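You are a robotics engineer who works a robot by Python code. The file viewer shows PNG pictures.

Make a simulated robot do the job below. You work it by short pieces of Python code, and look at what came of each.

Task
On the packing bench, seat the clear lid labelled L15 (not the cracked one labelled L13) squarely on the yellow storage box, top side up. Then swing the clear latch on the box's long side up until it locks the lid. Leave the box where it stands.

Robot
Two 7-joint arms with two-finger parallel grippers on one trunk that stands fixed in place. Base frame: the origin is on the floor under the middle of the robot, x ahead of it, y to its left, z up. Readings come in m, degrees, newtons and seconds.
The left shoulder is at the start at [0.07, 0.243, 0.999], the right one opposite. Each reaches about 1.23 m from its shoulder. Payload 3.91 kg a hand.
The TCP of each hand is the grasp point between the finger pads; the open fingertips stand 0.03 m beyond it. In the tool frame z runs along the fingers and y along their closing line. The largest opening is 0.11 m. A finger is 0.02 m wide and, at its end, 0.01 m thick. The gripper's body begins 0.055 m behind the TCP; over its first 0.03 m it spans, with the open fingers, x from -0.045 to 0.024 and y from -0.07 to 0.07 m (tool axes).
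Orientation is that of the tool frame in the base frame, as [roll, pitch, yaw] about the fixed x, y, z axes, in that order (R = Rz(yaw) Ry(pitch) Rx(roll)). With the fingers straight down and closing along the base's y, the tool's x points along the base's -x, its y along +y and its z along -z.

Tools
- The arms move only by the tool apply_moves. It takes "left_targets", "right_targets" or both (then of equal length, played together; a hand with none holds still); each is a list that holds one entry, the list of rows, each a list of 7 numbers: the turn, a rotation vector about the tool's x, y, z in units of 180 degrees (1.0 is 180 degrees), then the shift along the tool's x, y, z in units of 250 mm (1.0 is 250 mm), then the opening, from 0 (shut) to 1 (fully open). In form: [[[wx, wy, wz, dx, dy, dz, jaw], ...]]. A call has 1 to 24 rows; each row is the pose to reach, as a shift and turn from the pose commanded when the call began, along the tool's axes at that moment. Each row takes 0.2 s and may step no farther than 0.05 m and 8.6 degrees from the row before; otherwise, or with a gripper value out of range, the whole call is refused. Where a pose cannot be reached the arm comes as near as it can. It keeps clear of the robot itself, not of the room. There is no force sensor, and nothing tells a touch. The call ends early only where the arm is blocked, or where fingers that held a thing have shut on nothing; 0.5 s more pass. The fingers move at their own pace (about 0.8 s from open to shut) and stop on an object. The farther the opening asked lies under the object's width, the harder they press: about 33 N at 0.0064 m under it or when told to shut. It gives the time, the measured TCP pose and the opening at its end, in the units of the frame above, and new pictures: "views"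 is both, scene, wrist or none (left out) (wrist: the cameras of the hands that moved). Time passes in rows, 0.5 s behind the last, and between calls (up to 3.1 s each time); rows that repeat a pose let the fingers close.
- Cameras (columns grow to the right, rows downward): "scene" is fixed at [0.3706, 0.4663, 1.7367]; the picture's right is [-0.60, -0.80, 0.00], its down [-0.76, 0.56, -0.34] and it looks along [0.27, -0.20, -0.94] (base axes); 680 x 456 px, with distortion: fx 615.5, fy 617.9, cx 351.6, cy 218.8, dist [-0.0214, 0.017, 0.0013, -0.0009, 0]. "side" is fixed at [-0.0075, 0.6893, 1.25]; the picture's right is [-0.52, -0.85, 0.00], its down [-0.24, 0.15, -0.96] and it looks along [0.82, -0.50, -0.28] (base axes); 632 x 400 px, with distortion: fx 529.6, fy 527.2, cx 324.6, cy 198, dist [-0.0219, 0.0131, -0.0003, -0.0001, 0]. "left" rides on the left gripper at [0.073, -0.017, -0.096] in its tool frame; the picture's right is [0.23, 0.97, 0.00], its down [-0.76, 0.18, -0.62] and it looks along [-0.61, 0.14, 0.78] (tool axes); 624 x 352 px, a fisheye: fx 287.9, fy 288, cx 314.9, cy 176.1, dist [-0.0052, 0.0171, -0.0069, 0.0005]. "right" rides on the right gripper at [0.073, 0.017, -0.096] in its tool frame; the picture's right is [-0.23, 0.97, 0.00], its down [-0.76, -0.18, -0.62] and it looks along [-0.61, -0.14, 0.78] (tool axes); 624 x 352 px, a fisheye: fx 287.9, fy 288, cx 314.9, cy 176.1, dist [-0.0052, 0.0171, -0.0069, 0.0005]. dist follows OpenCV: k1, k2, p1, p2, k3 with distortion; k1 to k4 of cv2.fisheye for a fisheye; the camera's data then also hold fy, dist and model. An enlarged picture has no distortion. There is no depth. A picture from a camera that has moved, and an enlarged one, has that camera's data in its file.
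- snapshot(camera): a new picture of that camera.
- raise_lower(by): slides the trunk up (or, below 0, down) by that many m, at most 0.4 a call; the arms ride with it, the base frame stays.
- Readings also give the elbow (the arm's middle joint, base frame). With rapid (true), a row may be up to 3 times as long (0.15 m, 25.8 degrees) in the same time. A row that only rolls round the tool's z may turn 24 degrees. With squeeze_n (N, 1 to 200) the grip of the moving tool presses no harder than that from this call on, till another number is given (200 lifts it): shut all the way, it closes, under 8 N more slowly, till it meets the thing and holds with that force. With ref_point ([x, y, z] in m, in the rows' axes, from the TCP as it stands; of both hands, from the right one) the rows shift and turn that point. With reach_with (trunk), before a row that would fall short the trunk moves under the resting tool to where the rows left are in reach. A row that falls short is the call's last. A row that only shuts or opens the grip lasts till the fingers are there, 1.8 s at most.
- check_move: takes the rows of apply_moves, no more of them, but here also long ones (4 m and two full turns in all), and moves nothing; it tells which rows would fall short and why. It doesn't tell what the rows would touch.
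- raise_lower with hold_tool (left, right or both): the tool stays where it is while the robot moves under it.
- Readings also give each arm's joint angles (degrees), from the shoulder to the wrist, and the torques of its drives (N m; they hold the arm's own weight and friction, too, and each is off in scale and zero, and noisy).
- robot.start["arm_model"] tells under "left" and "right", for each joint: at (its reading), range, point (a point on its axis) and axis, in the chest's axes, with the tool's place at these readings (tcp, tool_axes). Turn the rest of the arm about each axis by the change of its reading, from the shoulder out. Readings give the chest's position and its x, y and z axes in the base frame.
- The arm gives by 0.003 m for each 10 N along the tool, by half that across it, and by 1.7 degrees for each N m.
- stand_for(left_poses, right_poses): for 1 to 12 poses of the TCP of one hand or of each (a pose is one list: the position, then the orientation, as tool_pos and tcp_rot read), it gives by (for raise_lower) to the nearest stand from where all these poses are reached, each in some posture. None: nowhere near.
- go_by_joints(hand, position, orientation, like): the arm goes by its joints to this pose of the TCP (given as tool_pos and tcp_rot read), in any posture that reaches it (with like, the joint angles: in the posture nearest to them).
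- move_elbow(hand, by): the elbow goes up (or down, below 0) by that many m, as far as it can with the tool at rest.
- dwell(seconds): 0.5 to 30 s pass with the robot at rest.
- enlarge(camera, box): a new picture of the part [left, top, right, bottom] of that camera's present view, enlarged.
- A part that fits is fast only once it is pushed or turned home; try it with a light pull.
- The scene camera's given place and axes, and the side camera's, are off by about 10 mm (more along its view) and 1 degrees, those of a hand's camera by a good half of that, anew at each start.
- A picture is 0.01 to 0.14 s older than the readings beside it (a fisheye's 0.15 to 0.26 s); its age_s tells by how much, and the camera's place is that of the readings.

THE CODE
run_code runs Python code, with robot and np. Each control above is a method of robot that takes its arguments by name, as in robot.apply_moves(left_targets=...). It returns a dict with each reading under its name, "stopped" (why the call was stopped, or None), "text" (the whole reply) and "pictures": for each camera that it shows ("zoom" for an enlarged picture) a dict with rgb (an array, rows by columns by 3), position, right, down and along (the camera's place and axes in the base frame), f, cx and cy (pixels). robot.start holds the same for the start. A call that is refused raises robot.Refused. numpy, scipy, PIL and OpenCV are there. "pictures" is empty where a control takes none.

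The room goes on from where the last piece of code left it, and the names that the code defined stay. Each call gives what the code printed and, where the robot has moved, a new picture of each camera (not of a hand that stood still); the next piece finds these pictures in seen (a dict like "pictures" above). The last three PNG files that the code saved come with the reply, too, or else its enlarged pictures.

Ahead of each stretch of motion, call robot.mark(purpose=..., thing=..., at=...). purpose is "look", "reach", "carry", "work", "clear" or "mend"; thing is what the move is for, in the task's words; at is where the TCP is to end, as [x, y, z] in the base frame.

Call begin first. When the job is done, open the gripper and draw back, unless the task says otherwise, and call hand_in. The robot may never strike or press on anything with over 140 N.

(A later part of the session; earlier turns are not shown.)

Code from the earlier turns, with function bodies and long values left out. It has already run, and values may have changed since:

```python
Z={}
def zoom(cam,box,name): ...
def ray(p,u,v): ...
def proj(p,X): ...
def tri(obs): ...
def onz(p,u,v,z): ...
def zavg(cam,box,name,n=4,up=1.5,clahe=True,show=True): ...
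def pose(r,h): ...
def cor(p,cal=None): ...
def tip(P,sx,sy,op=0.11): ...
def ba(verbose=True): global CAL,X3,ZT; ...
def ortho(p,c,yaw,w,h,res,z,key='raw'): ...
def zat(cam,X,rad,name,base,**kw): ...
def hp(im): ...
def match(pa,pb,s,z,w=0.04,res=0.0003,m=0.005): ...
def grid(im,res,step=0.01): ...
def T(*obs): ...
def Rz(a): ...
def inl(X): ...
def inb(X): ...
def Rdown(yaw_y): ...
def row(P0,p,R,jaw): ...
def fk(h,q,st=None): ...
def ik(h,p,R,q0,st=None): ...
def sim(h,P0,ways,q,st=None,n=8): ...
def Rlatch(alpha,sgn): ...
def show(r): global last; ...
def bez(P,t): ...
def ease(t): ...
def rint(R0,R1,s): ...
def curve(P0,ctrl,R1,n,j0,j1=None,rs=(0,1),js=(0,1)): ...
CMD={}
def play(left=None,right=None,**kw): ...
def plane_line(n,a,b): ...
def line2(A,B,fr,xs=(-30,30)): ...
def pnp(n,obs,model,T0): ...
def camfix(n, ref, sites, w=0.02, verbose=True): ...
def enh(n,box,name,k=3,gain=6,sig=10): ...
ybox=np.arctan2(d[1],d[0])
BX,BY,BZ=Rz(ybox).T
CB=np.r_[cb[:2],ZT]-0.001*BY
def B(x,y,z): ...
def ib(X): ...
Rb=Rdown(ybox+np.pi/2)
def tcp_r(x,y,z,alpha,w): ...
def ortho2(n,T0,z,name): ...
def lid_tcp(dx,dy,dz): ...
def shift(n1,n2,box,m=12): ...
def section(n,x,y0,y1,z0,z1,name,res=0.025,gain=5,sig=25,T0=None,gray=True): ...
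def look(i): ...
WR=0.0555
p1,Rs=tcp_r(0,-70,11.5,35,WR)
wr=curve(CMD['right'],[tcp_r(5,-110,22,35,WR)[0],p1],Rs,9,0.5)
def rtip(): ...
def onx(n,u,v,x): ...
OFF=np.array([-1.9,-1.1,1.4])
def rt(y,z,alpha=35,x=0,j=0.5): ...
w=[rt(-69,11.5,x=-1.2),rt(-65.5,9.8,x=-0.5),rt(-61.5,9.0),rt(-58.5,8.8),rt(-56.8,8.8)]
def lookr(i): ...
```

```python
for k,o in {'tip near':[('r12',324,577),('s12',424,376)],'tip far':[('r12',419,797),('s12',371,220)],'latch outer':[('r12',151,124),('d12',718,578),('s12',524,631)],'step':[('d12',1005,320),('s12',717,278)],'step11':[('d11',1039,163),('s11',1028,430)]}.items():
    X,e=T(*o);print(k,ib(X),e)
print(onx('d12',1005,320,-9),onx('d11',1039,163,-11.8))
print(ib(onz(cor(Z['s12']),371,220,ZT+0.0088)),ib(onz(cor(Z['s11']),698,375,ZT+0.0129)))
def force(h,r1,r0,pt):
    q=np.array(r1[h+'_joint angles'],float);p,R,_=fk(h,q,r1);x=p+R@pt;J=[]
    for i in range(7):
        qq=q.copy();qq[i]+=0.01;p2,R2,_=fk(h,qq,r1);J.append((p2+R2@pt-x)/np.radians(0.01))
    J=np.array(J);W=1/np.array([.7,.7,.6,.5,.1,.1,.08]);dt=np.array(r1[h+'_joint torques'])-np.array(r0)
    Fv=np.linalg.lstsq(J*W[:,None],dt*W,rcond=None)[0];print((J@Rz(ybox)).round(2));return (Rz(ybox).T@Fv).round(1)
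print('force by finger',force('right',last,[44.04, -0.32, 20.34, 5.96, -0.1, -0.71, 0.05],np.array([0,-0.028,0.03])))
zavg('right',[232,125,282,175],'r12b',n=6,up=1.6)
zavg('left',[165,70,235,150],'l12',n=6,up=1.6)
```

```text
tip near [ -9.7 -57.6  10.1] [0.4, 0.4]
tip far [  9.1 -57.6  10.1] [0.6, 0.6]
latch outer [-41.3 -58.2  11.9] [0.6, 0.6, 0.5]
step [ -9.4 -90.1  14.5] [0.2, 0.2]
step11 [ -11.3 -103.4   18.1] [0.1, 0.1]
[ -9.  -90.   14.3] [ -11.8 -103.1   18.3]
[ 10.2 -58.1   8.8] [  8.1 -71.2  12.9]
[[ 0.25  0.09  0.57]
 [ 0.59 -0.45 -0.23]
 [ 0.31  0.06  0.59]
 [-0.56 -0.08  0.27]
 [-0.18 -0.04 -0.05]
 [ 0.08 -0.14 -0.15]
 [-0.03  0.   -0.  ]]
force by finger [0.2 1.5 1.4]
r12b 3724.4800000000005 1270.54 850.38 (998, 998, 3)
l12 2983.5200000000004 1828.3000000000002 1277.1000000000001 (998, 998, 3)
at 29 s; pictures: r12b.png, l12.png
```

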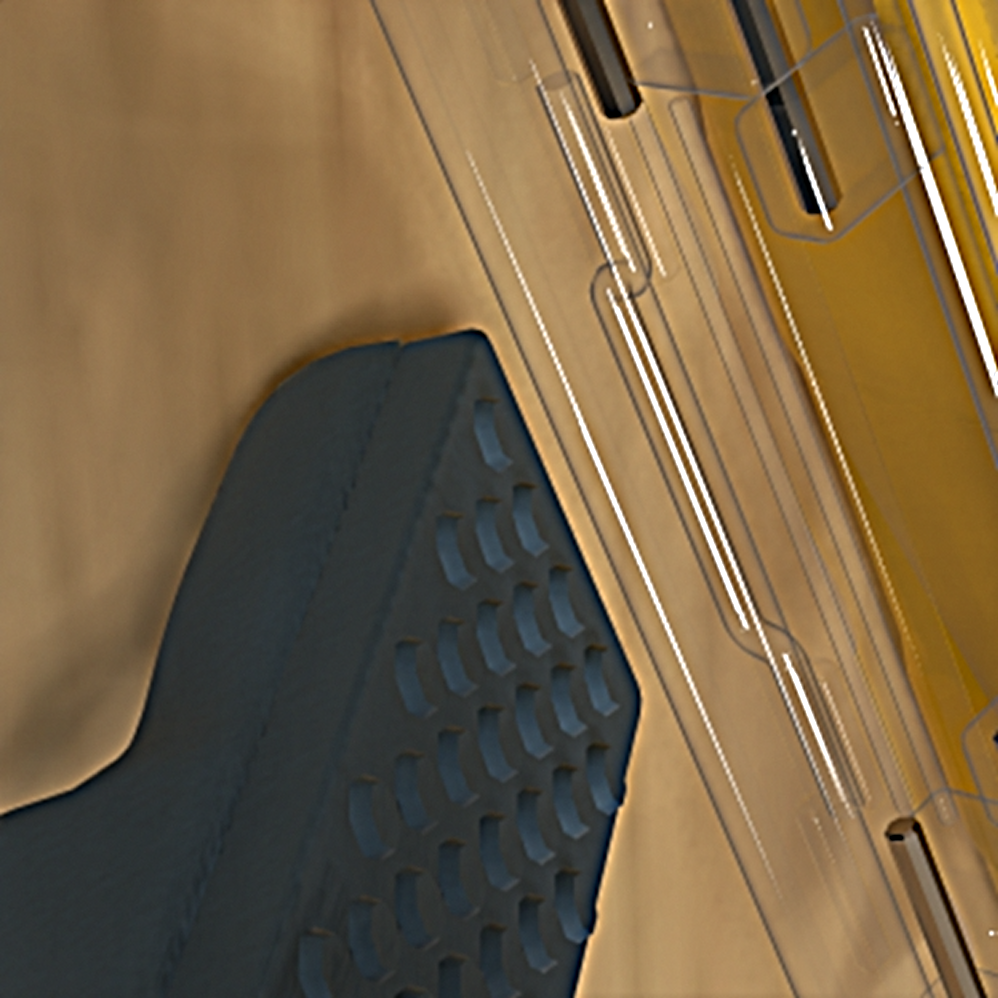

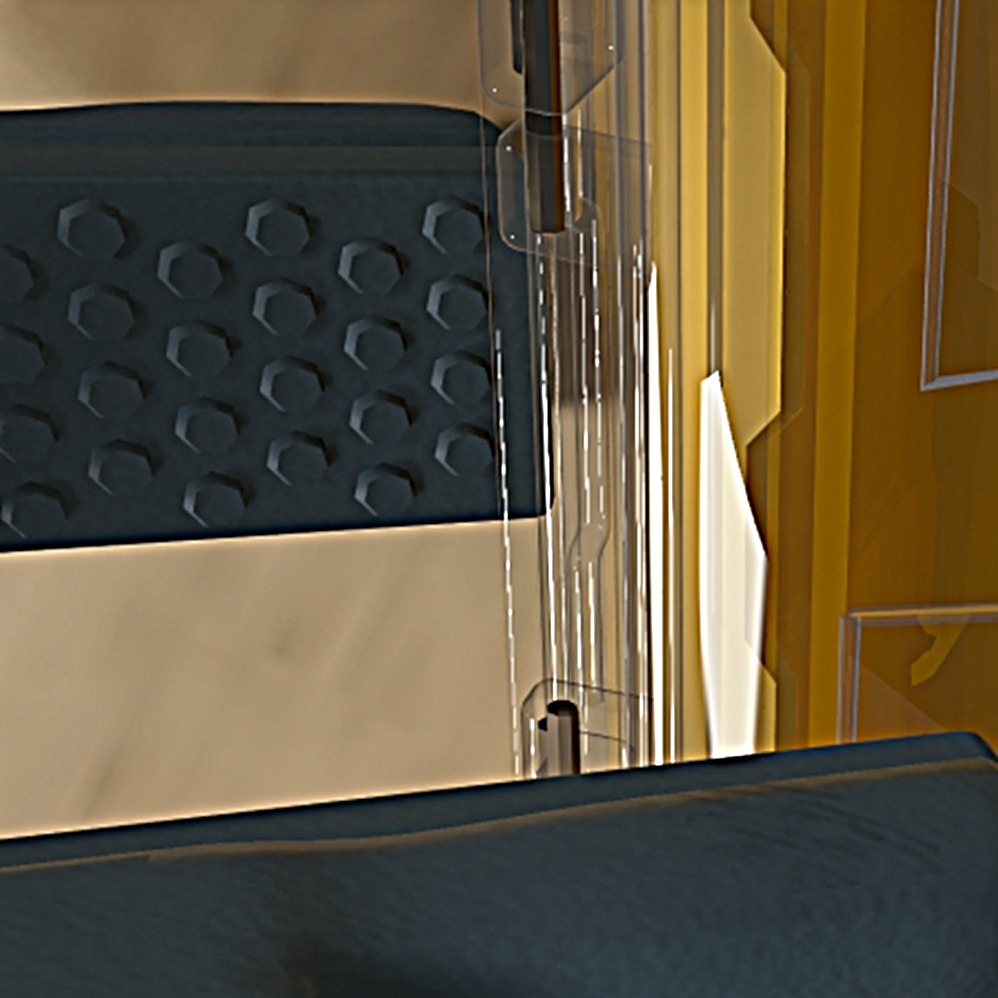

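```python
def Cpos(phi,delta,s=2.0,alpha=35):
    f=np.radians(phi);al=np.radians(alpha);a=np.array([np.sin(f),-np.cos(f)]);h=np.array([np.cos(f),np.sin(f)])
    A=15.2*a+5.4*h
    C=A*(1-delta/16.1)-s*(np.array([np.cos(al),np.sin(al)]) if phi<alpha else h)
    return -53-C[0],25.5+C[1]
pts=[Cpos(p,d) for p,d in [(0,1.2),(2,2),(8,2),(17,2),(27,2),(37,2),(46,2),(52,2)]];print(np.round(pts,1))
w=[rt(*p) for p in pts]
robot.mark(purpose='work',thing='clear latch: swing it up',at=list(map(float,rt(-54,39)[0])))
r=play(right=w);print('tip',rtip())
lookr(13)
```

```text
[[-56.4  10.3]
 [-56.6  11.2]
 [-57.9  11.8]
 [-59.8  13. ]
 [-61.6  14.6]
 [-63.2  16.5]
 [-64.5  18.2]
 [-65.2  19.5]]
right err mm [-0.1 -1.6  1.7] deg [-0.5   0.08 -0.24]
stopped None
time 30.7
left_tool_pos [0.6748, 0.2906, 0.9534]
left_tcp_rot [179.9, 0.1, 160.4]
left_opening 0.0001
left_elbow [0.3694, 0.6918, 1.1992]
left_joint angles [99.3, 59.7, -102.3, 118.6, 91.5, -83.9, 38.7]
left_joint torques [27.12, -3.16, 9.57, -0.16, 0.69, 0.39, -0.16]
right_tool_pos [0.6457, 0.2068, 0.9394]
right_tcp_rot [125.5, 0.1, 159.8]
right_opening 0.0561
right_elbow [0.5212, -0.4204, 0.921]
right_joint angles [61.1, 22.8, -71.6, 117.5, -129.0, 54.9, -69.8]
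right_joint torques [46.68, -2.45, 22.32, 4.98, -1.04, -1.83, -0.04]
chest position [0.0092, 0.0016, 1.1587]
tip [  2.5 -66.1  19.4]
r13 2216.96 793.9000000000001 887.5 (998, 998, 3)
d13 11561.6 -97.5 -1183.5 (792, 1264, 3)
s13 8430.150000000001 86.5 803.6500000000001 (682, 1020, 3)
at 31 s; pictures: scene, right, side, r13.png, d13.png, s13.png
```

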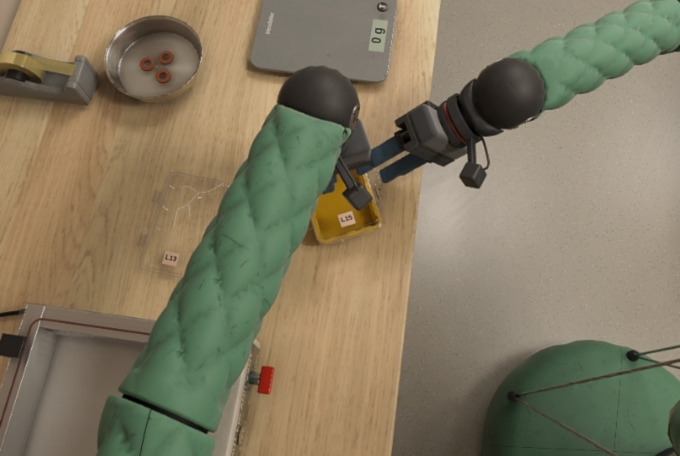

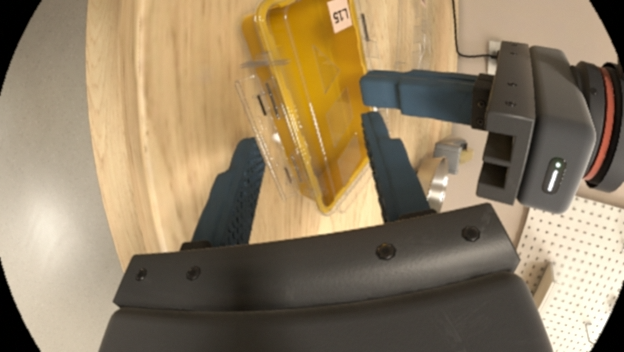

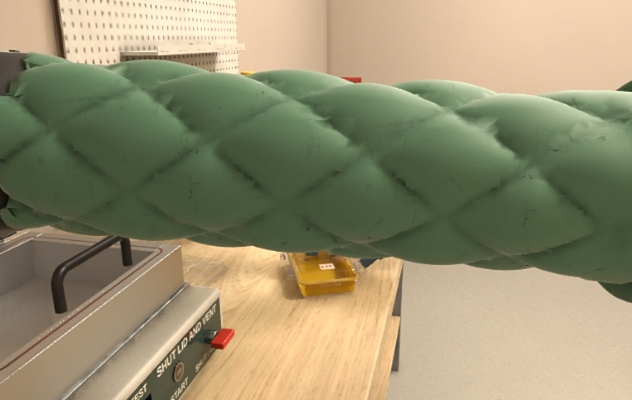

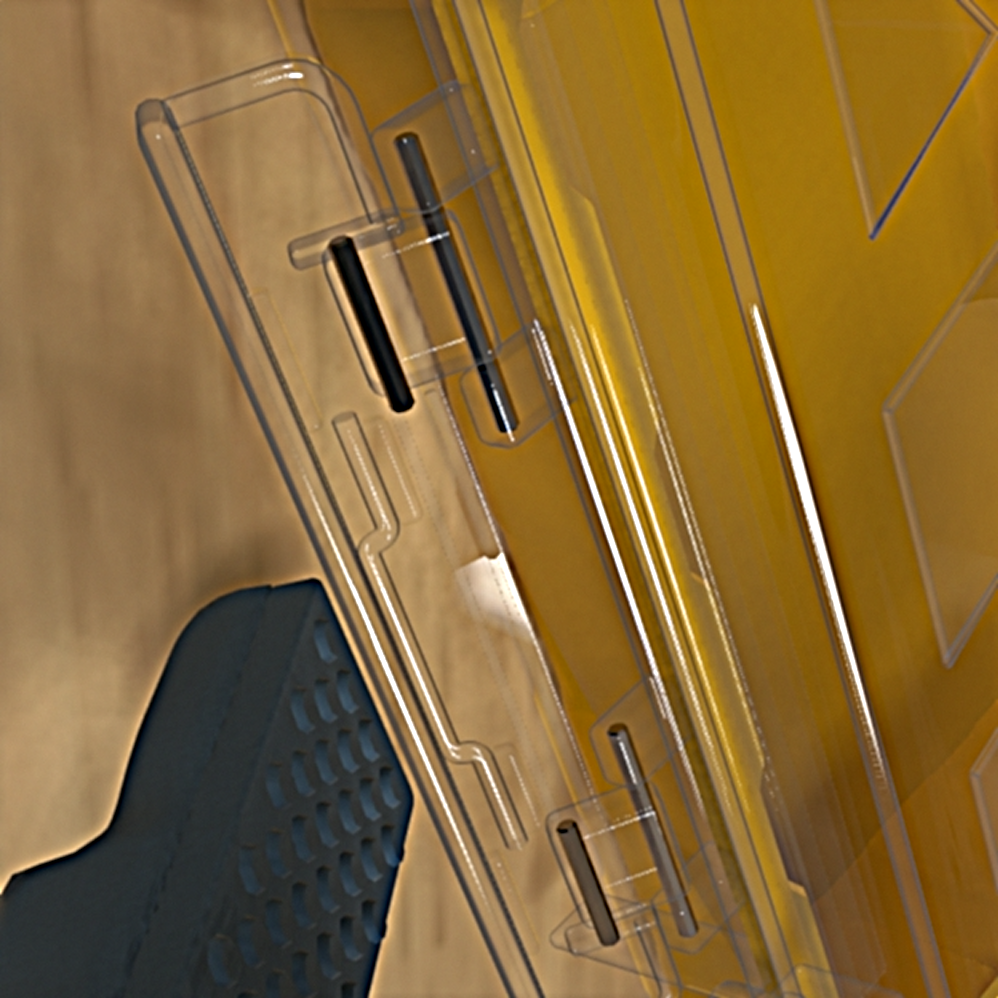

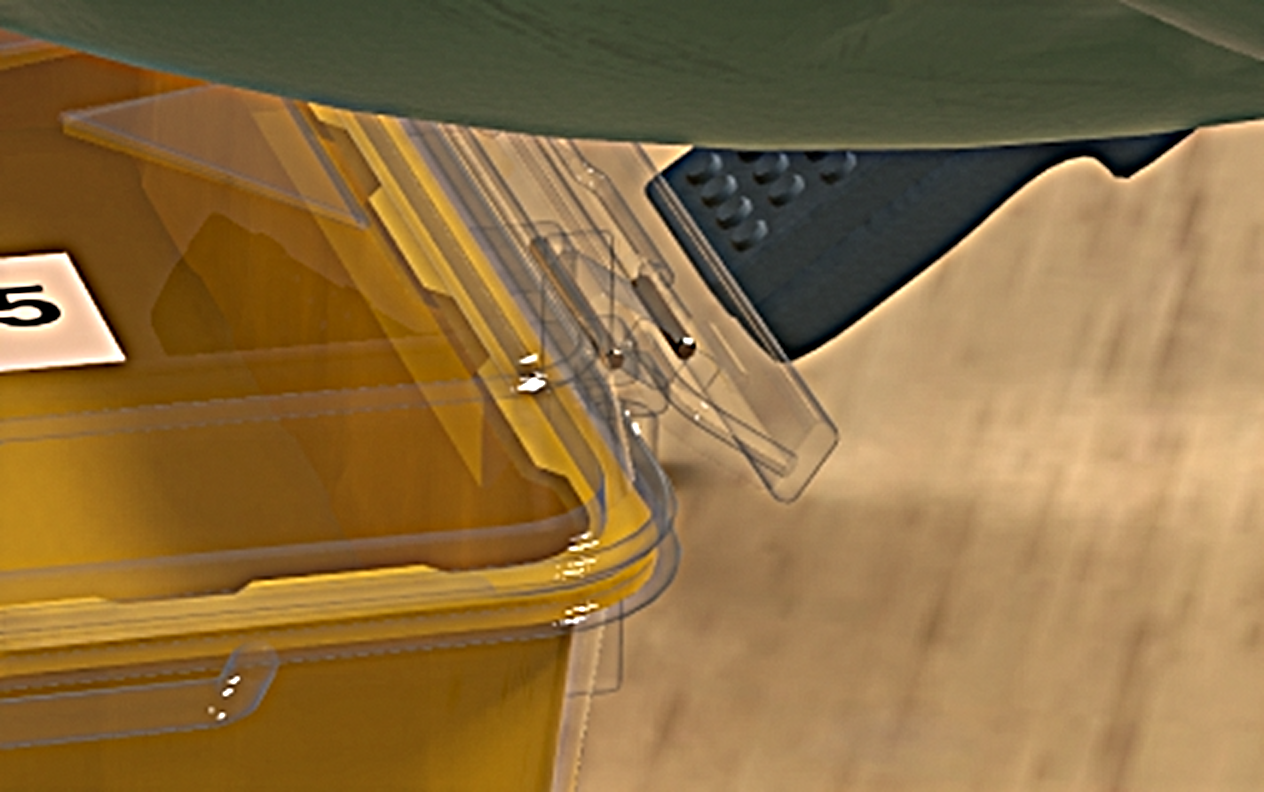

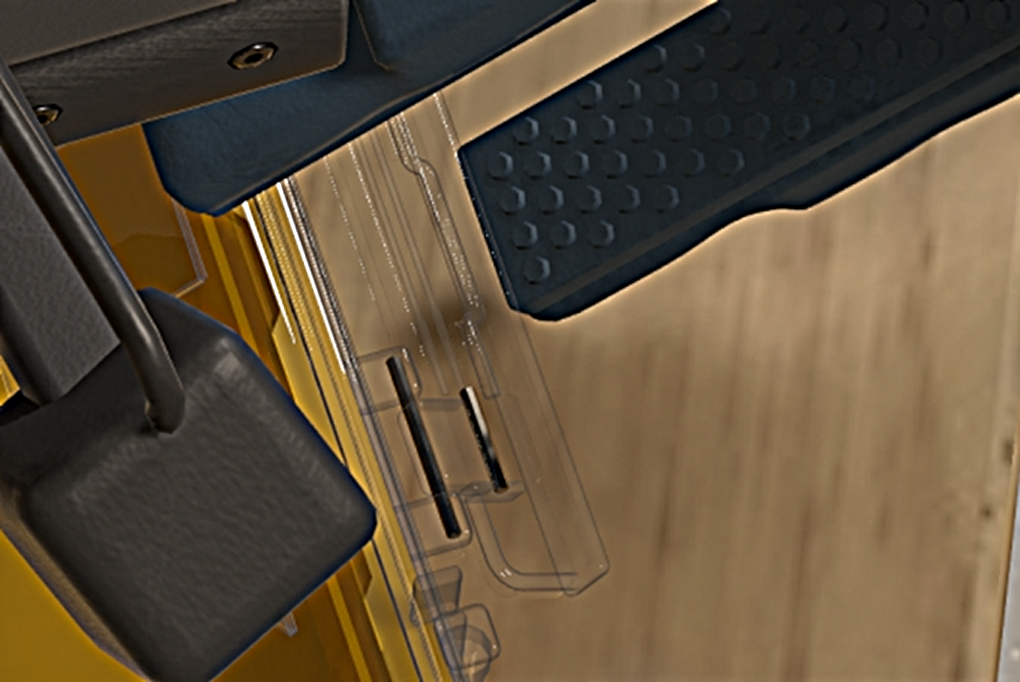

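```python
pts=[Cpos(p,d) for p,d in [(58,1.9),(68,1.8),(80,1.8),(92,1.8),(104,1.8),(115,1.8),(123,1.8)]];print(np.round(pts,1))
r=play(right=[rt(*p) for p in pts]);print('tip',rtip())
def lookr(i):
    zavg('right',[215,60,325,190],f'r{i}',n=4,up=1.6)
    zavg('side',[338,252,378,288],f'd{i}',n=6,up=2)
    zavg('scene',[360,160,405,210],f's{i}',n=6,up=1.5)
lookr(14)
```

```text
[[-65.8  20.7]
 [-66.6  23. ]
 [-66.8  25.9]
 [-66.4  28.8]
 [-65.4  31.5]
 [-64.1  33.7]
 [-62.8  35.2]]
right err mm [-1.2  0.1  4.6] deg [-0.26 -0.12 -0.24]
stopped None
time 32.4
left_tool_pos [0.6747, 0.2906, 0.9534]
left_tcp_rot [179.9, 0.1, 160.3]
left_opening 0.0001
left_elbow [0.3694, 0.6918, 1.1992]
left_joint angles [99.3, 59.7, -102.3, 118.6, 91.4, -83.8, 38.7]
left_joint torques [27.77, -3.89, 9.51, -0.39, 0.74, 0.37, -0.19]
right_tool_pos [0.6454, 0.2107, 0.958]
right_tcp_rot [125.2, 0.2, 159.8]
right_opening 0.0555
right_elbow [0.5287, -0.4167, 0.9291]
right_joint angles [62.2, 22.3, -70.9, 117.6, -128.2, 55.6, -69.4]
right_joint torques [43.99, -1.73, 19.23, 4.97, -0.27, -0.58, 0.02]
chest position [0.0093, 0.0017, 1.1587]
tip [  0.9 -62.2  38.3]
r14 2011.5200000000002 847.98 896.94 (998, 998, 3)
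d14 11561.6 -97.5 -1183.5 (792, 1264, 3)
s14 8430.150000000001 86.5 803.6500000000001 (682, 1020, 3)
at 32 s; pictures: scene, right, side, r14.png, d14.png, s14.png
```

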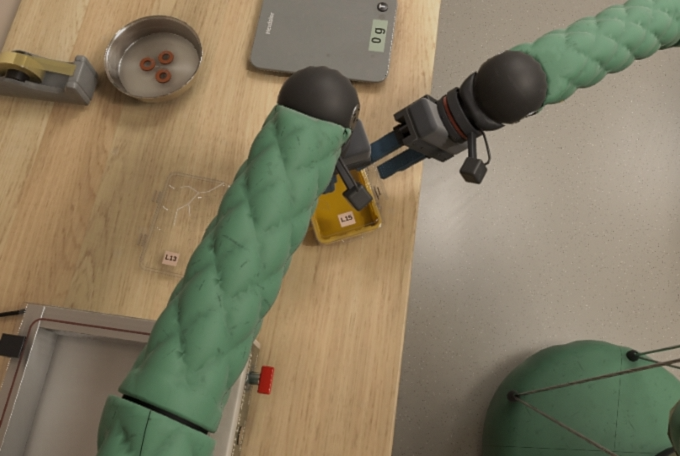

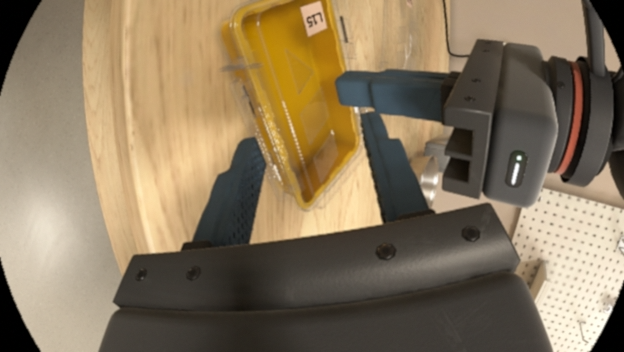

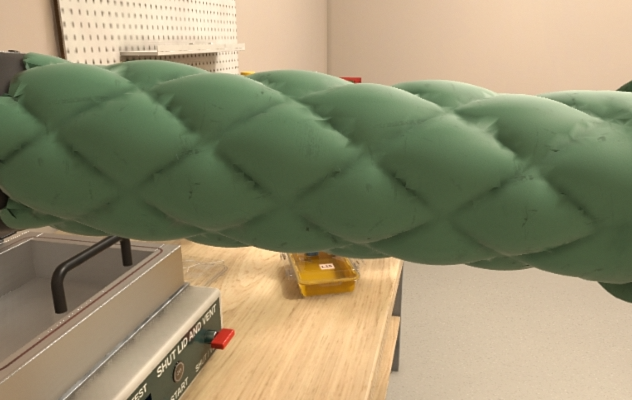

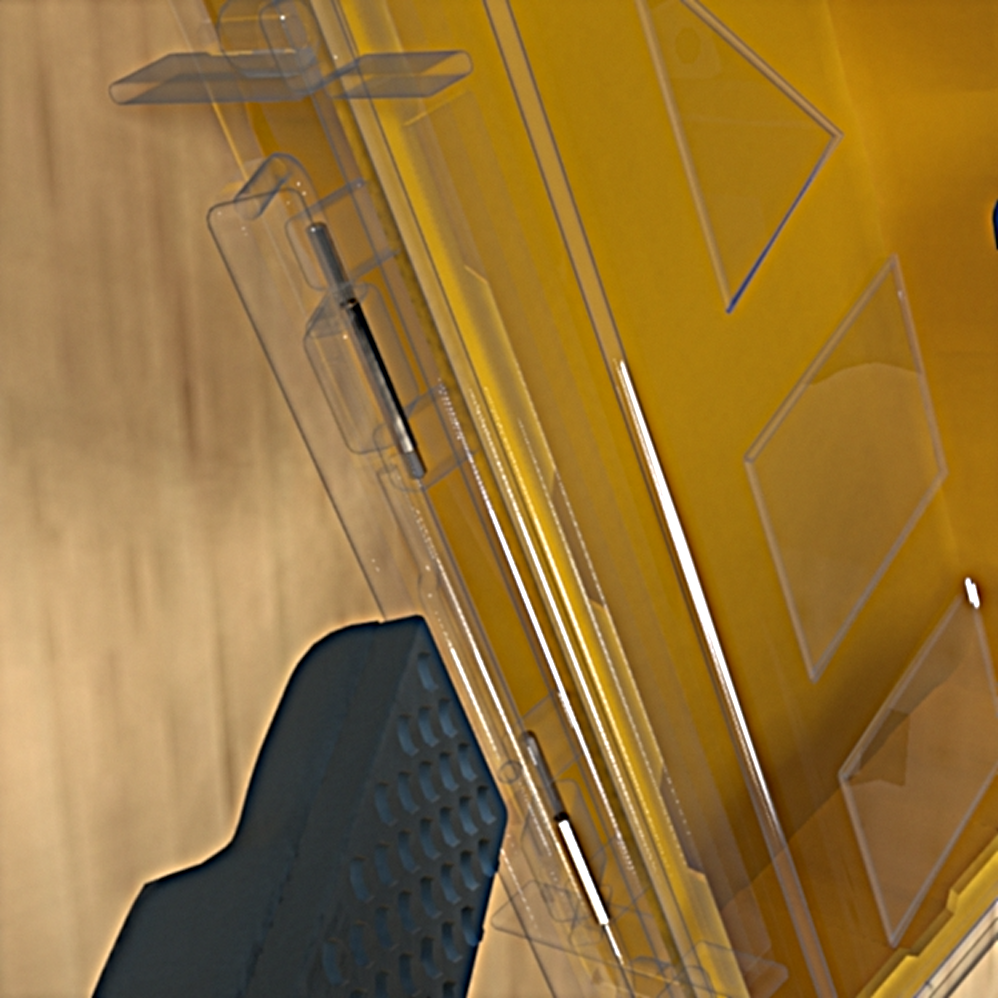

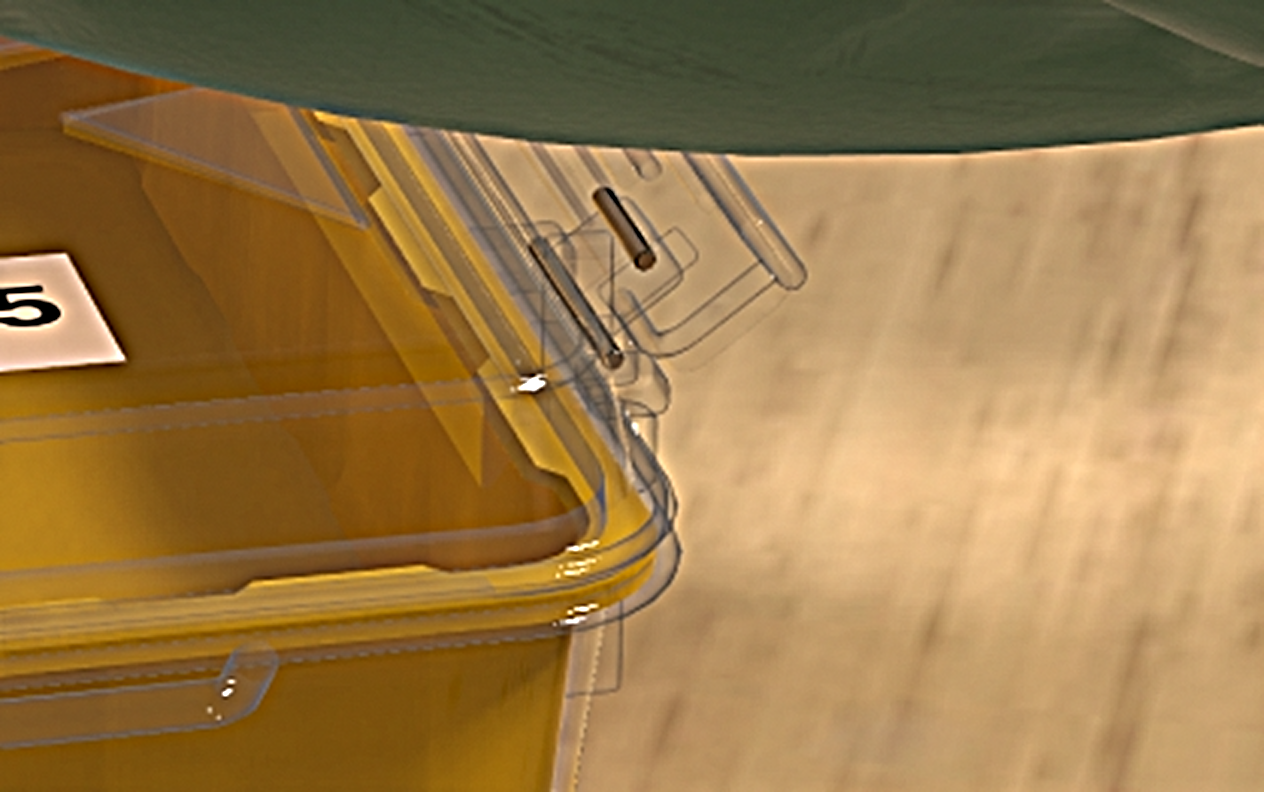

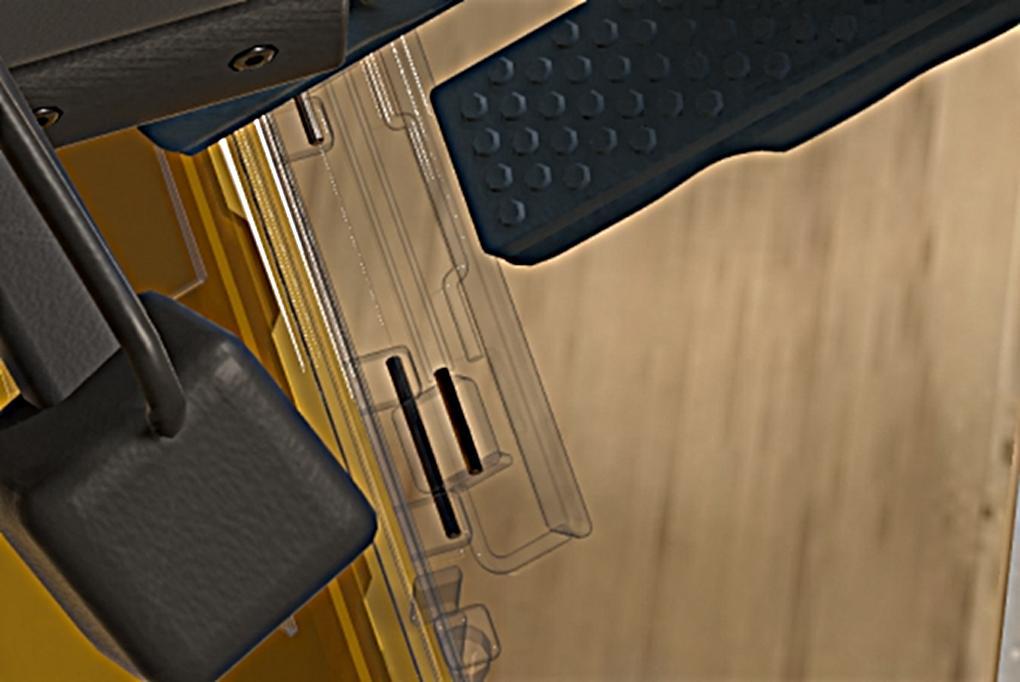

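```python
M={}
for k,o in {'tip near':[('r14',421,615),('s14',484,254)],'latch back':[('r14',206,211),('d14',806,280),('s14',590,533)],'p':[('r14',316,226),('d14',614,358),('s14',453,535)],'q':[('r14',350,301),('d14',645,261),('s14',475,471)]}.items():
    X,e=T(*o);M[k]=ib(X);print(k,ib(X),e)
def ang(p,q): return np.degrees(np.arctan2(-(q[1]-p[1]),-(q[2]-p[2])))%360-21.8
print(ang(M['p'],M['q']),ang(onx('d14',614,358,-34),onx('d14',645,261,-30)))
print('force by finger',force('right',last,[44.04, -0.32, 20.34, 5.96, -0.1, -0.71, 0.05],np.array([0,-0.028,0.03])))
```

```text
tip near [ -8.3 -63.6  35.4] [0.4, 0.4]
latch back [-40.3 -65.   33.3] [0.5, 0.2, 0.2]
p [-33.6 -52.4  25.9] [0.2, 0.2, 0.2]
q [-29.5 -55.9  31.3] [0.3, 0.0, 0.3]
125.25078488340957 127.68976259388442
[[ 0.22  0.08  0.57]
 [ 0.59 -0.44 -0.21]
 [ 0.29  0.05  0.59]
 [-0.56 -0.1   0.24]
 [-0.19 -0.04 -0.05]
 [ 0.08 -0.14 -0.15]
 [-0.03  0.   -0.  ]]
force by finger [ 0.7  2.4 -2.1]
at 32 s; pictures: none, as the robot has not moved
```

```python
def C2(phi,delta):
    f=np.radians(phi);a=np.array([np.sin(f),-np.cos(f)]);h=np.array([np.cos(f),np.sin(f)])
    C=(15.2-delta)*a-0.8*h+3.4*np.array([-0.574,0.819])
    return -52.4-C[0],25.6+C[1]
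pts=[C2(p,d) for p,d in [(133,1.2),(143,1.1),(154,1.0),(165,1.0),(175,1.0),(183,1.0),(188,1.0)]];print(np.round(pts,1))
r=play(right=[rt(*p) for p in pts]);print('tip',rtip())
print('force by finger',force('right',last,[44.04, -0.32, 20.34, 5.96, -0.1, -0.71, 0.05],np.array([0,-0.028,0.03])))
lookr(15)
```

```text
[[-61.2  37.3]
 [-59.6  39.2]
 [-57.4  40.8]
 [-54.9  41.9]
 [-52.5  42.5]
 [-50.5  42.6]
 [-49.3  42.6]]
right err mm [-1.4 -2.2  3.9] deg [-0.48 -0.15 -0.04]
stopped None
time 34.1
left_tool_pos [0.6747, 0.2906, 0.9534]
left_tcp_rot [179.8, 0.1, 160.3]
left_opening 0.0001
left_elbow [0.3694, 0.6918, 1.1992]
left_joint angles [99.3, 59.7, -102.3, 118.6, 91.4, -83.9, 38.7]
left_joint torques [27.47, -3.83, 9.36, -0.6, 0.79, 0.62, -0.33]
right_tool_pos [0.6498, 0.2211, 0.9647]
right_tcp_rot [125.4, 0.3, 160.0]
right_opening 0.0558
right_elbow [0.5371, -0.4001, 0.936]
right_joint angles [63.0, 20.9, -70.9, 116.5, -127.9, 56.3, -69.2]
right_joint torques [44.77, -4.26, 20.51, 4.26, -0.53, -1.45, -0.08]
chest position [0.0093, 0.0016, 1.1587]
tip [  1.6 -51.1  44.9]
[[ 0.22  0.08  0.57]
 [ 0.6  -0.44 -0.21]
 [ 0.28  0.04  0.6 ]
 [-0.56 -0.1   0.24]
 [-0.19 -0.04 -0.05]
 [ 0.08 -0.14 -0.15]
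 [-0.03  0.   -0.  ]]
force by finger [ 0.9  7.7 -1.1]
r15 2011.5200000000002 847.98 896.94 (998, 998, 3)
d15 11561.6 -97.5 -1183.5 (792, 1264, 3)
s15 8430.150000000001 86.5 803.6500000000001 (682, 1020, 3)
at 34 s; pictures: scene, right, side, r15.png, d15.png, s15.png
```

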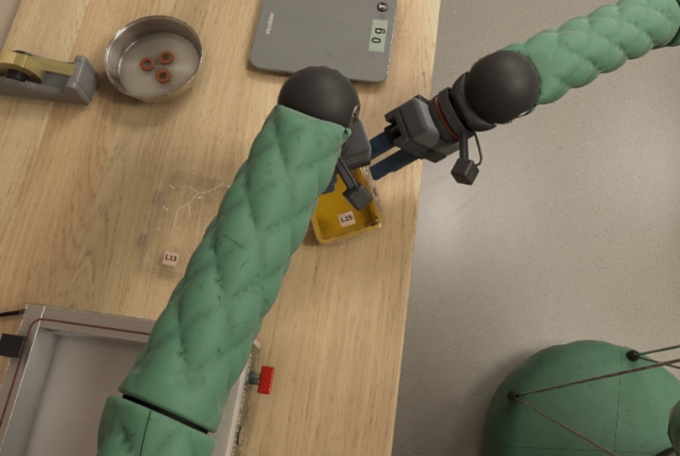

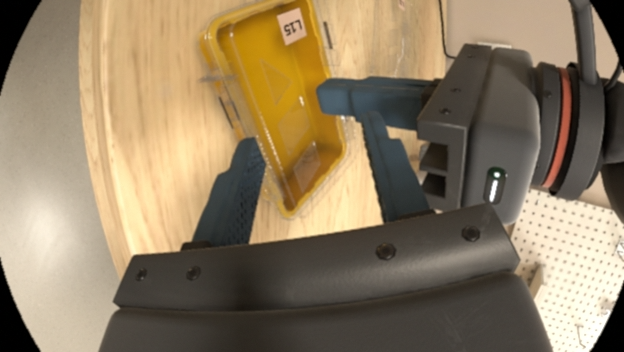

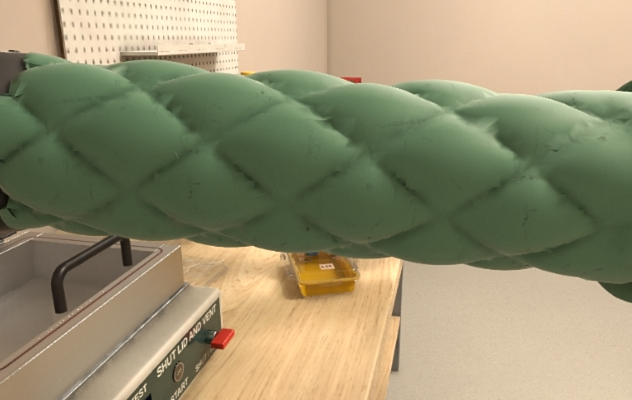

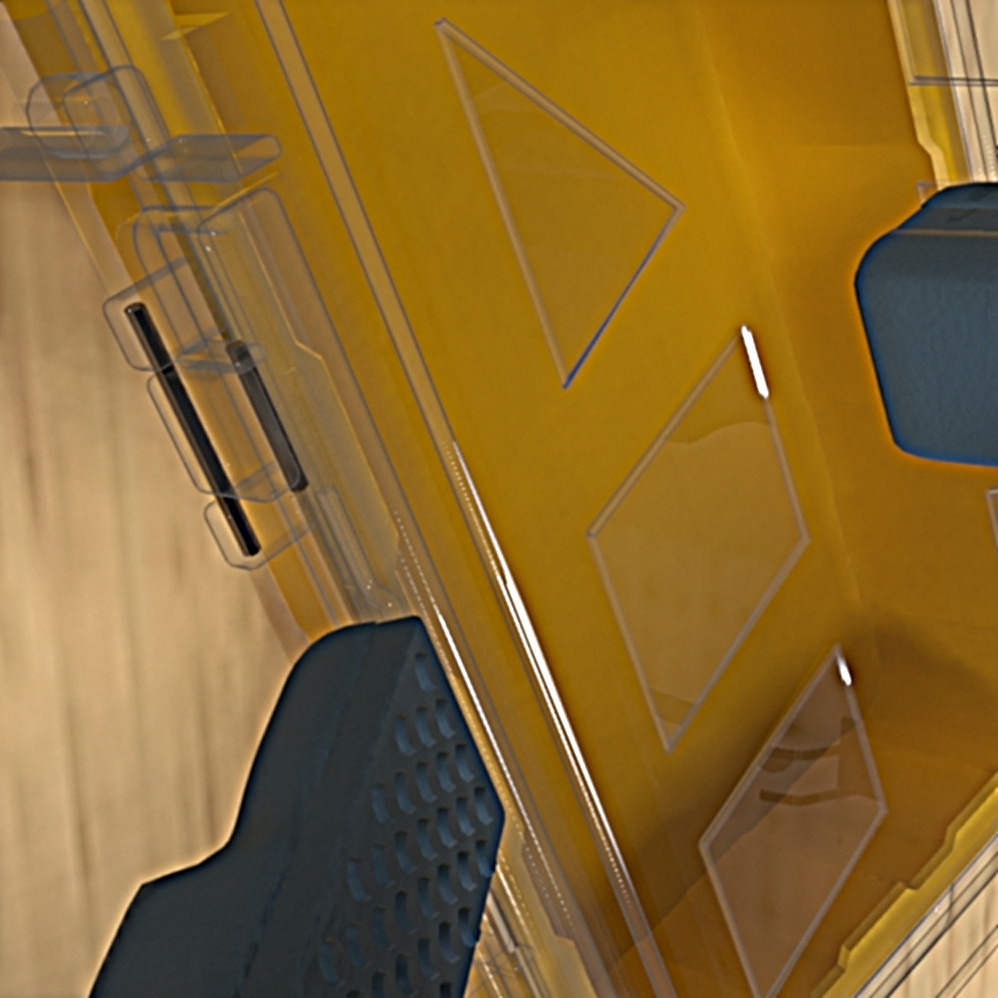

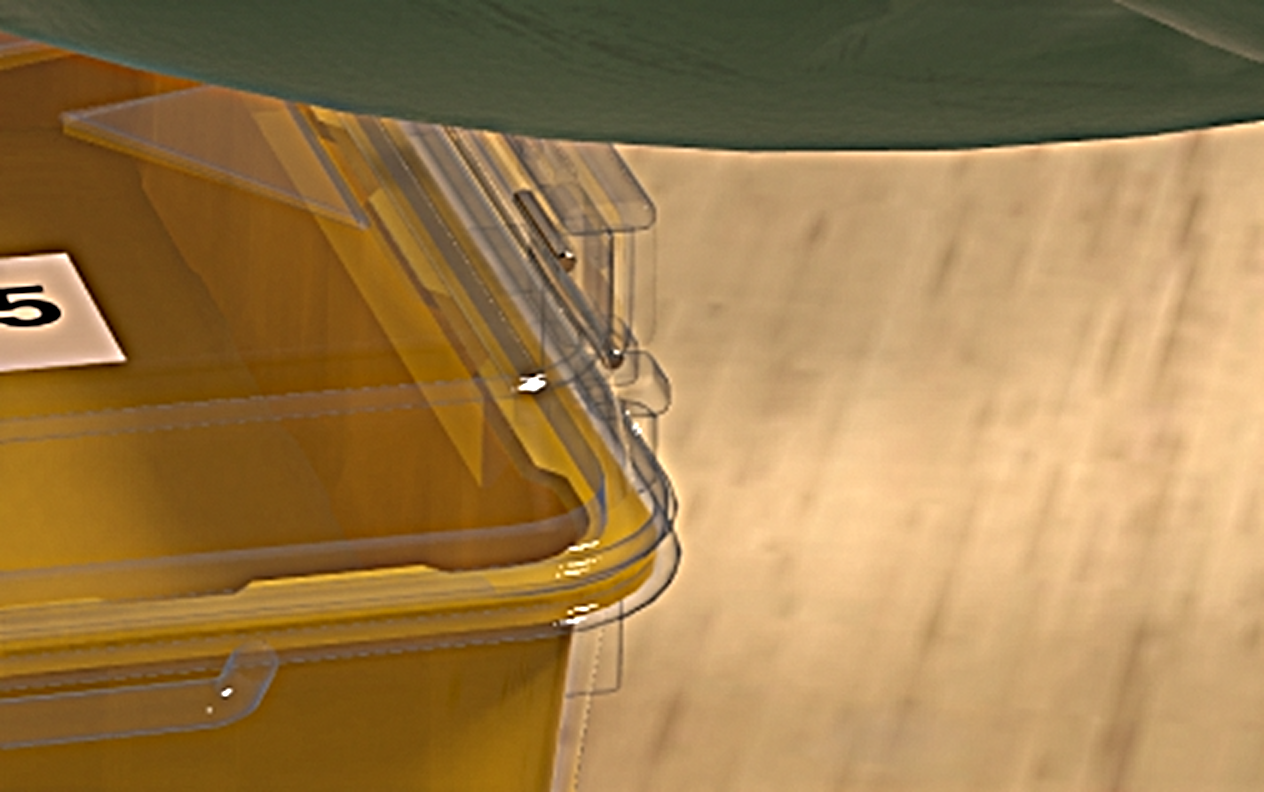

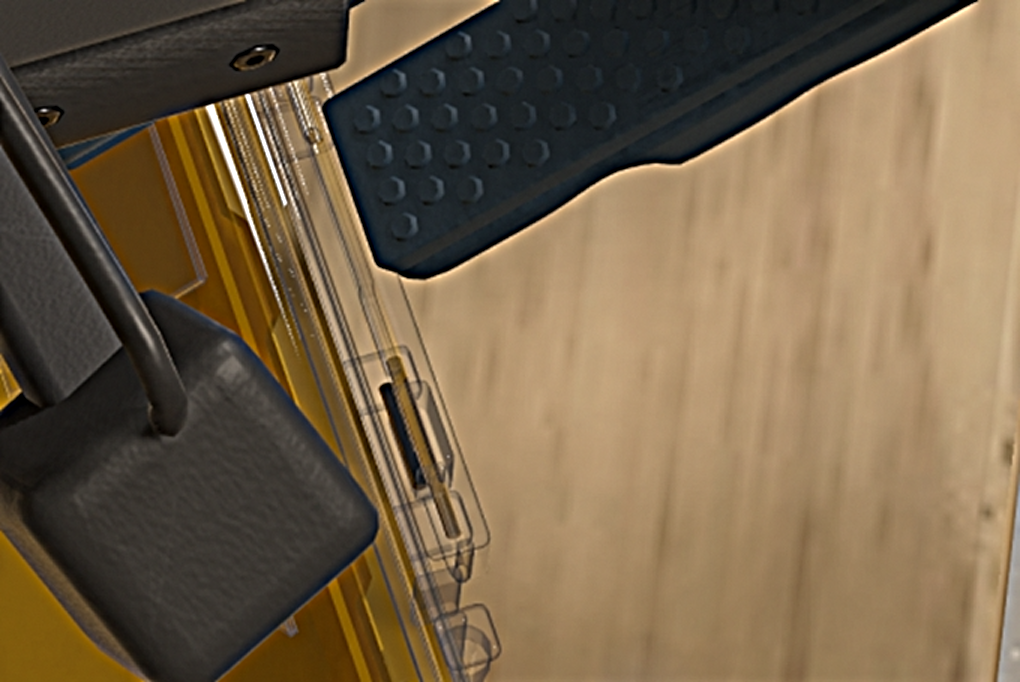

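```python
for k,o in {'hook tip':[('r15',273,190),('d15',566,230)],'latch back':[('r15',201,228),('d15',654,222),('s15',489,544)],'p':[('r15',133,307),('d15',614,358),('s15',453,535)],'q':[('r15',236,345),('d15',566,262),('s15',421,487)]}.items():
    X,e=T(*o);M[k]=ib(X);print(k,ib(X),e)
print(ang(M['p'],M['q']),ang(onx('d15',614,358,-34),onx('d15',566,262,-30)))
zavg('side',[349,256,367,276],'d15b',n=12,up=2,show=False)
section('d15b',-40.3,-38,-62,20,46,'sec3',res=0.025,gain=3,sig=20);
zavg('right',[212,78,262,135],'r15b',n=8,up=2)
zavg('left',[180,15,240,100],'l15',n=8,up=1.6)
```

```text
hook tip [-40.4 -46.4  39.7] [0.6, 0.6]
latch back [-40.6 -53.   39.9] [0.7, 0.6, 0.4]
p [-33.8 -52.1  26.4] [0.6, 0.6, 0.4]
q [-30.  -49.5  32.5] [0.6, 0.6, 0.4]
181.28513367280829 181.6286928087454
d15b 16261.0 -394.3 -1702.9 (792, 1264, 3)
r15b 4655.6 1966.7 1826.3 (1248, 1248, 3)
l15 2450.4 1535.8200000000002 1677.1000000000001 (998, 998, 3)
at 34 s; pictures: sec3.png, r15b.png, l15.png
```

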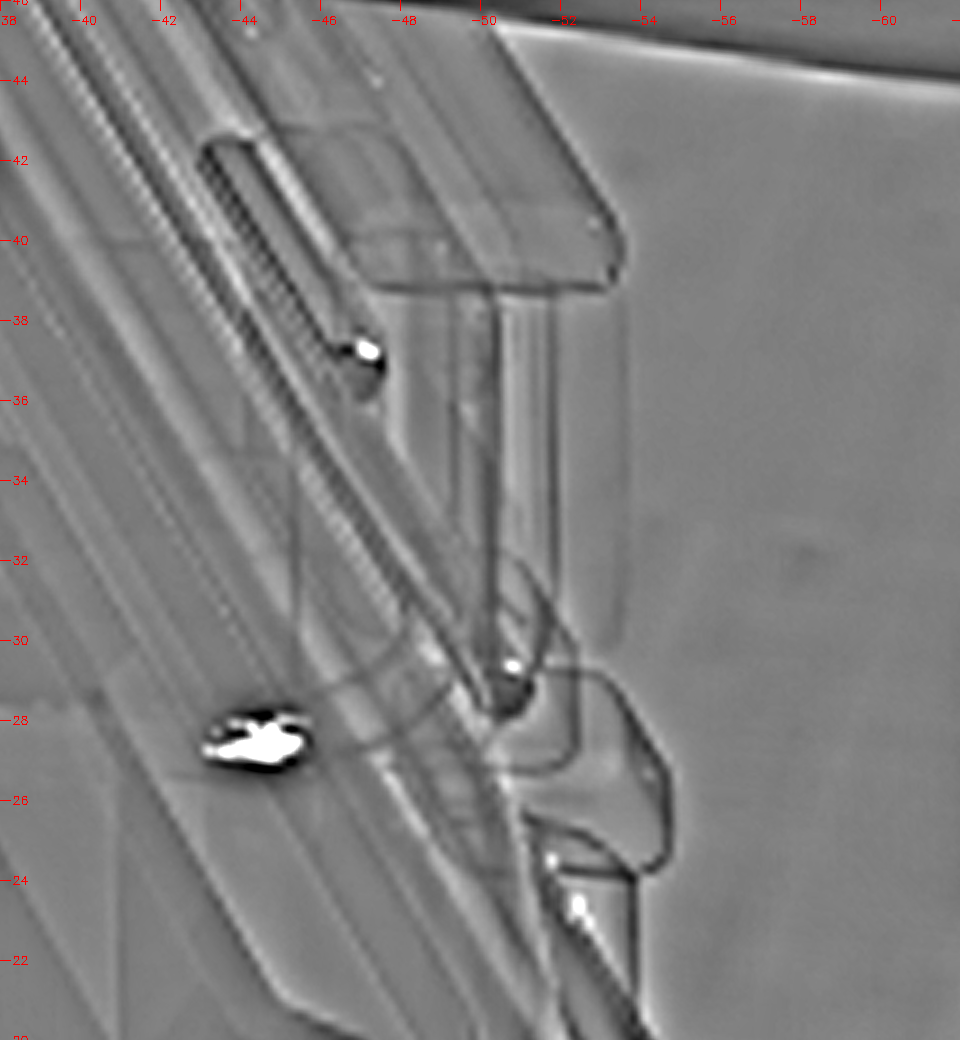

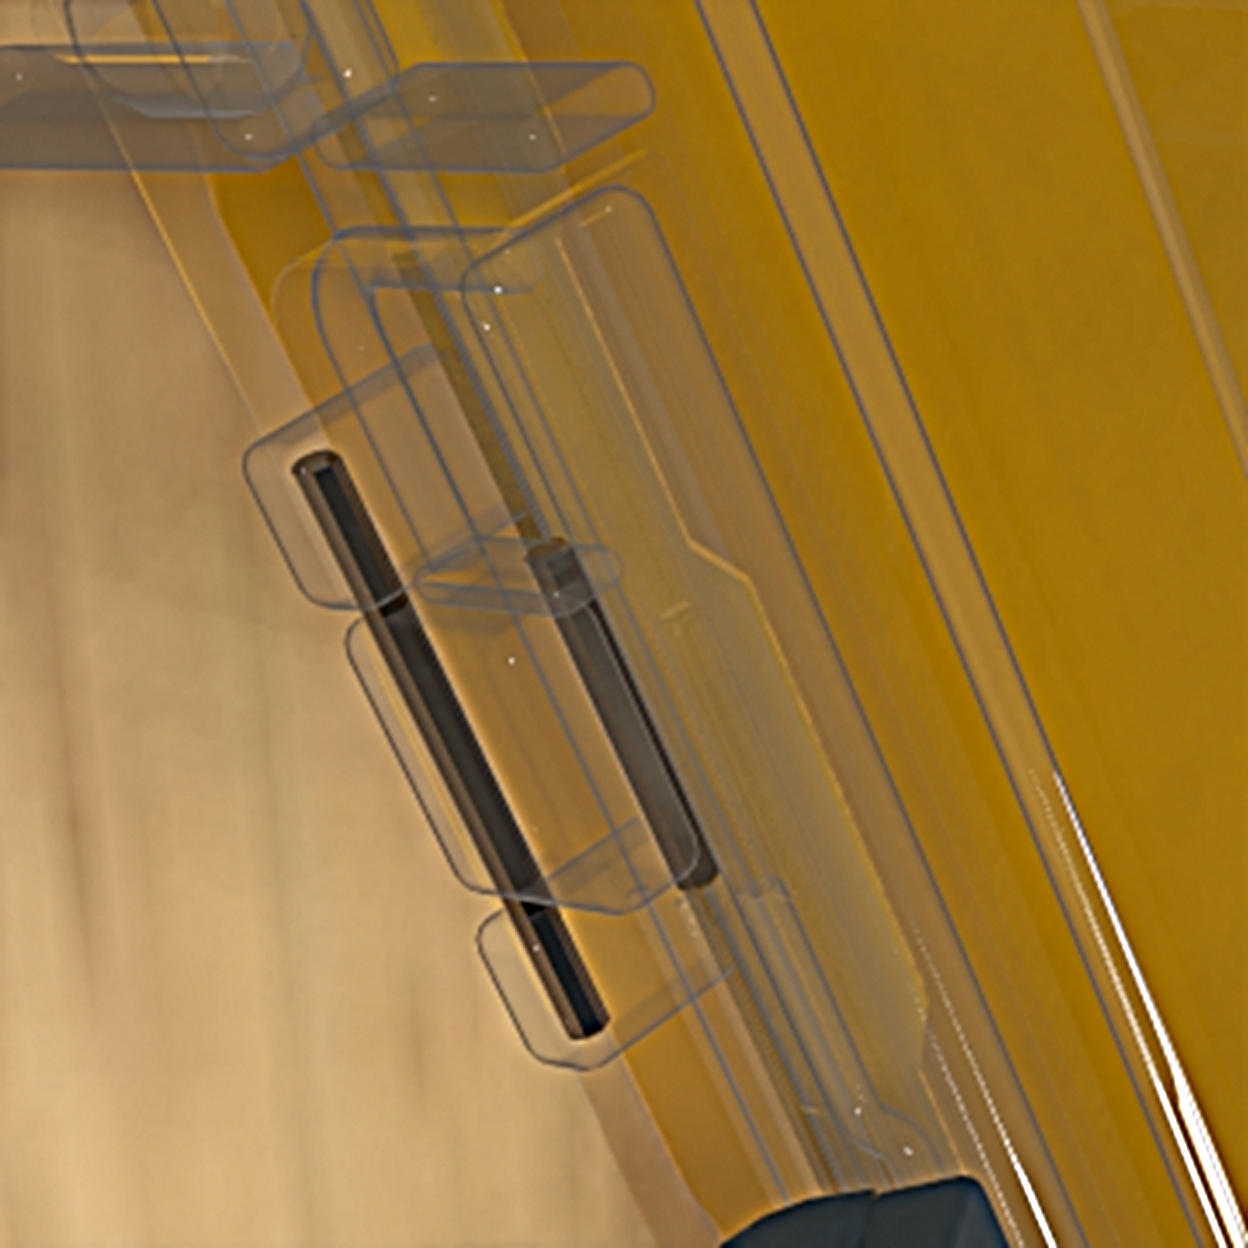

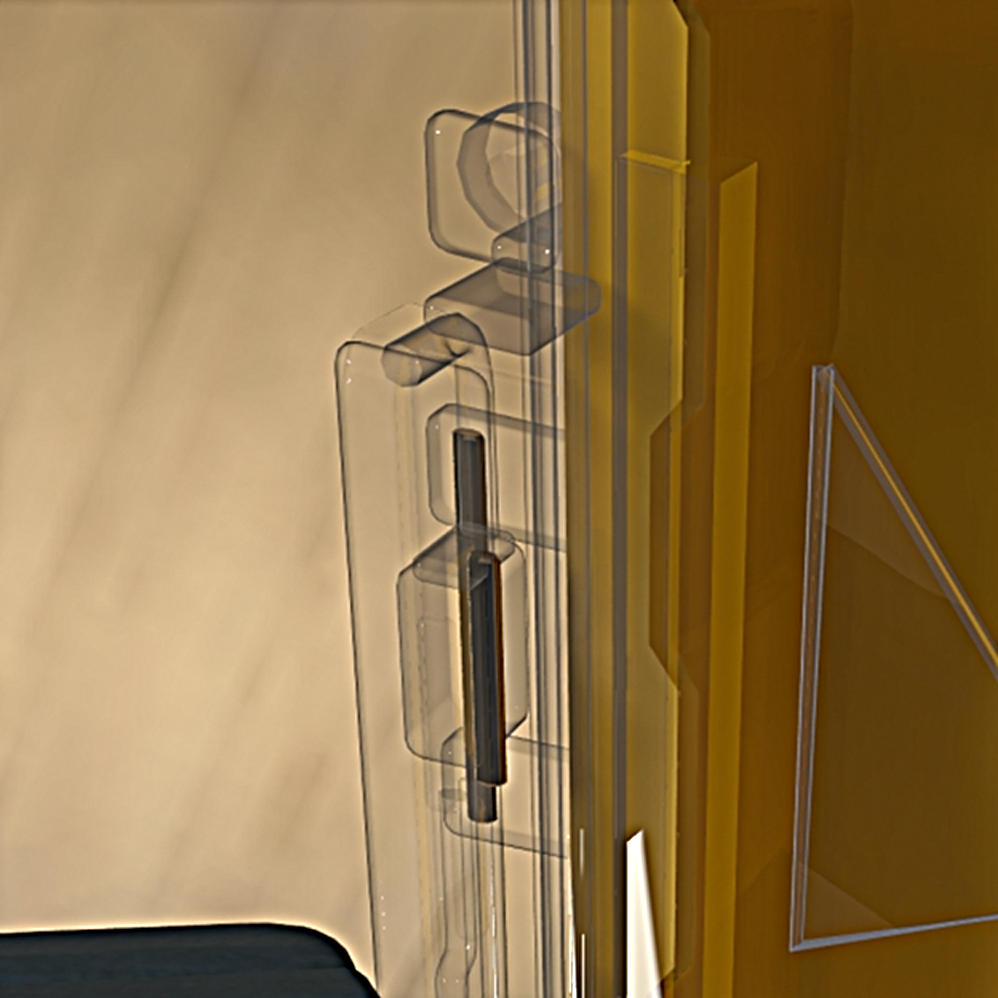

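```python
pL=CMD['left'][0];pR=CMD['right'][0];zr=Rs[:,2]
dl=[(0,0),(0,2),(0,6),(0,12),(2,23),(6,39),(11,58),(16,76),(20,90),(22,98),(23,101)]
dr=[(1.5,0),(2.5,0.3),(2.5,1),(2.5,5),(2.5,15),(2.5,31),(2.5,51),(2.5,71),(2.5,87),(2.5,96),(2.5,100)]
wl=[(pL+(a*BY+b*BZ)/1000,Rb,0 if i<4 else min(1,(i-3)/5)) for i,(a,b) in enumerate(dl)]
wr=[(pR-(a*BY+b*zr)/1000,Rs,0.5 if i<6 else min(1,0.5+(i-5)/8)) for i,(a,b) in enumerate(dr)]
robot.mark(purpose='clear',thing='yellow storage box with lid L15 and its latch',at=list(map(float,wr[-1][0])))
r=play(left=wl,right=wr)
zavg('side',[275,236,370,302],'d16',n=4,up=2)
zavg('side',[338,252,378,288],'d16l',n=6,up=2)
zavg('scene',[310,160,405,250],'s16',n=4,up=2)
```

```text
left err mm [-1.2 -0.4  0.9] deg [-0.03 -0.09  0.16]
right err mm [-1.2  0.1  2.3] deg [-0.13 -0.06 -0.04]
stopped None
time 36.6
left_tool_pos [0.6803, 0.3118, 1.0496]
left_tcp_rot [180.0, 0.1, 160.2]
left_opening 0.1095
left_elbow [0.3541, 0.701, 1.2363]
left_joint angles [106.0, 61.1, -99.3, 116.8, 98.5, -90.5, 35.3]
left_joint torques [35.73, -6.29, 15.48, -5.11, 0.19, 0.31, -0.14]
right_tool_pos [0.6212, 0.1441, 1.0205]
right_tcp_rot [125.1, 0.1, 160.0]
right_opening 0.1095
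right_elbow [0.5217, -0.4741, 0.9677]
right_joint angles [65.2, 29.0, -66.8, 125.5, -121.6, 58.7, -68.5]
right_joint torques [42.76, 1.6, 19.8, 4.12, -0.35, -0.63, -0.13]
chest position [0.01, 0.0039, 1.1575]
d16 6309.0 657.1 -454.3 (792, 1264, 3)
d16l 11561.6 -97.5 -1183.5 (792, 1264, 3)
s16 6249.2 620.3 595.9 (910, 1360, 3)
at 37 s; pictures: scene, right, left, side, d16.png, d16l.png, s16.png
```

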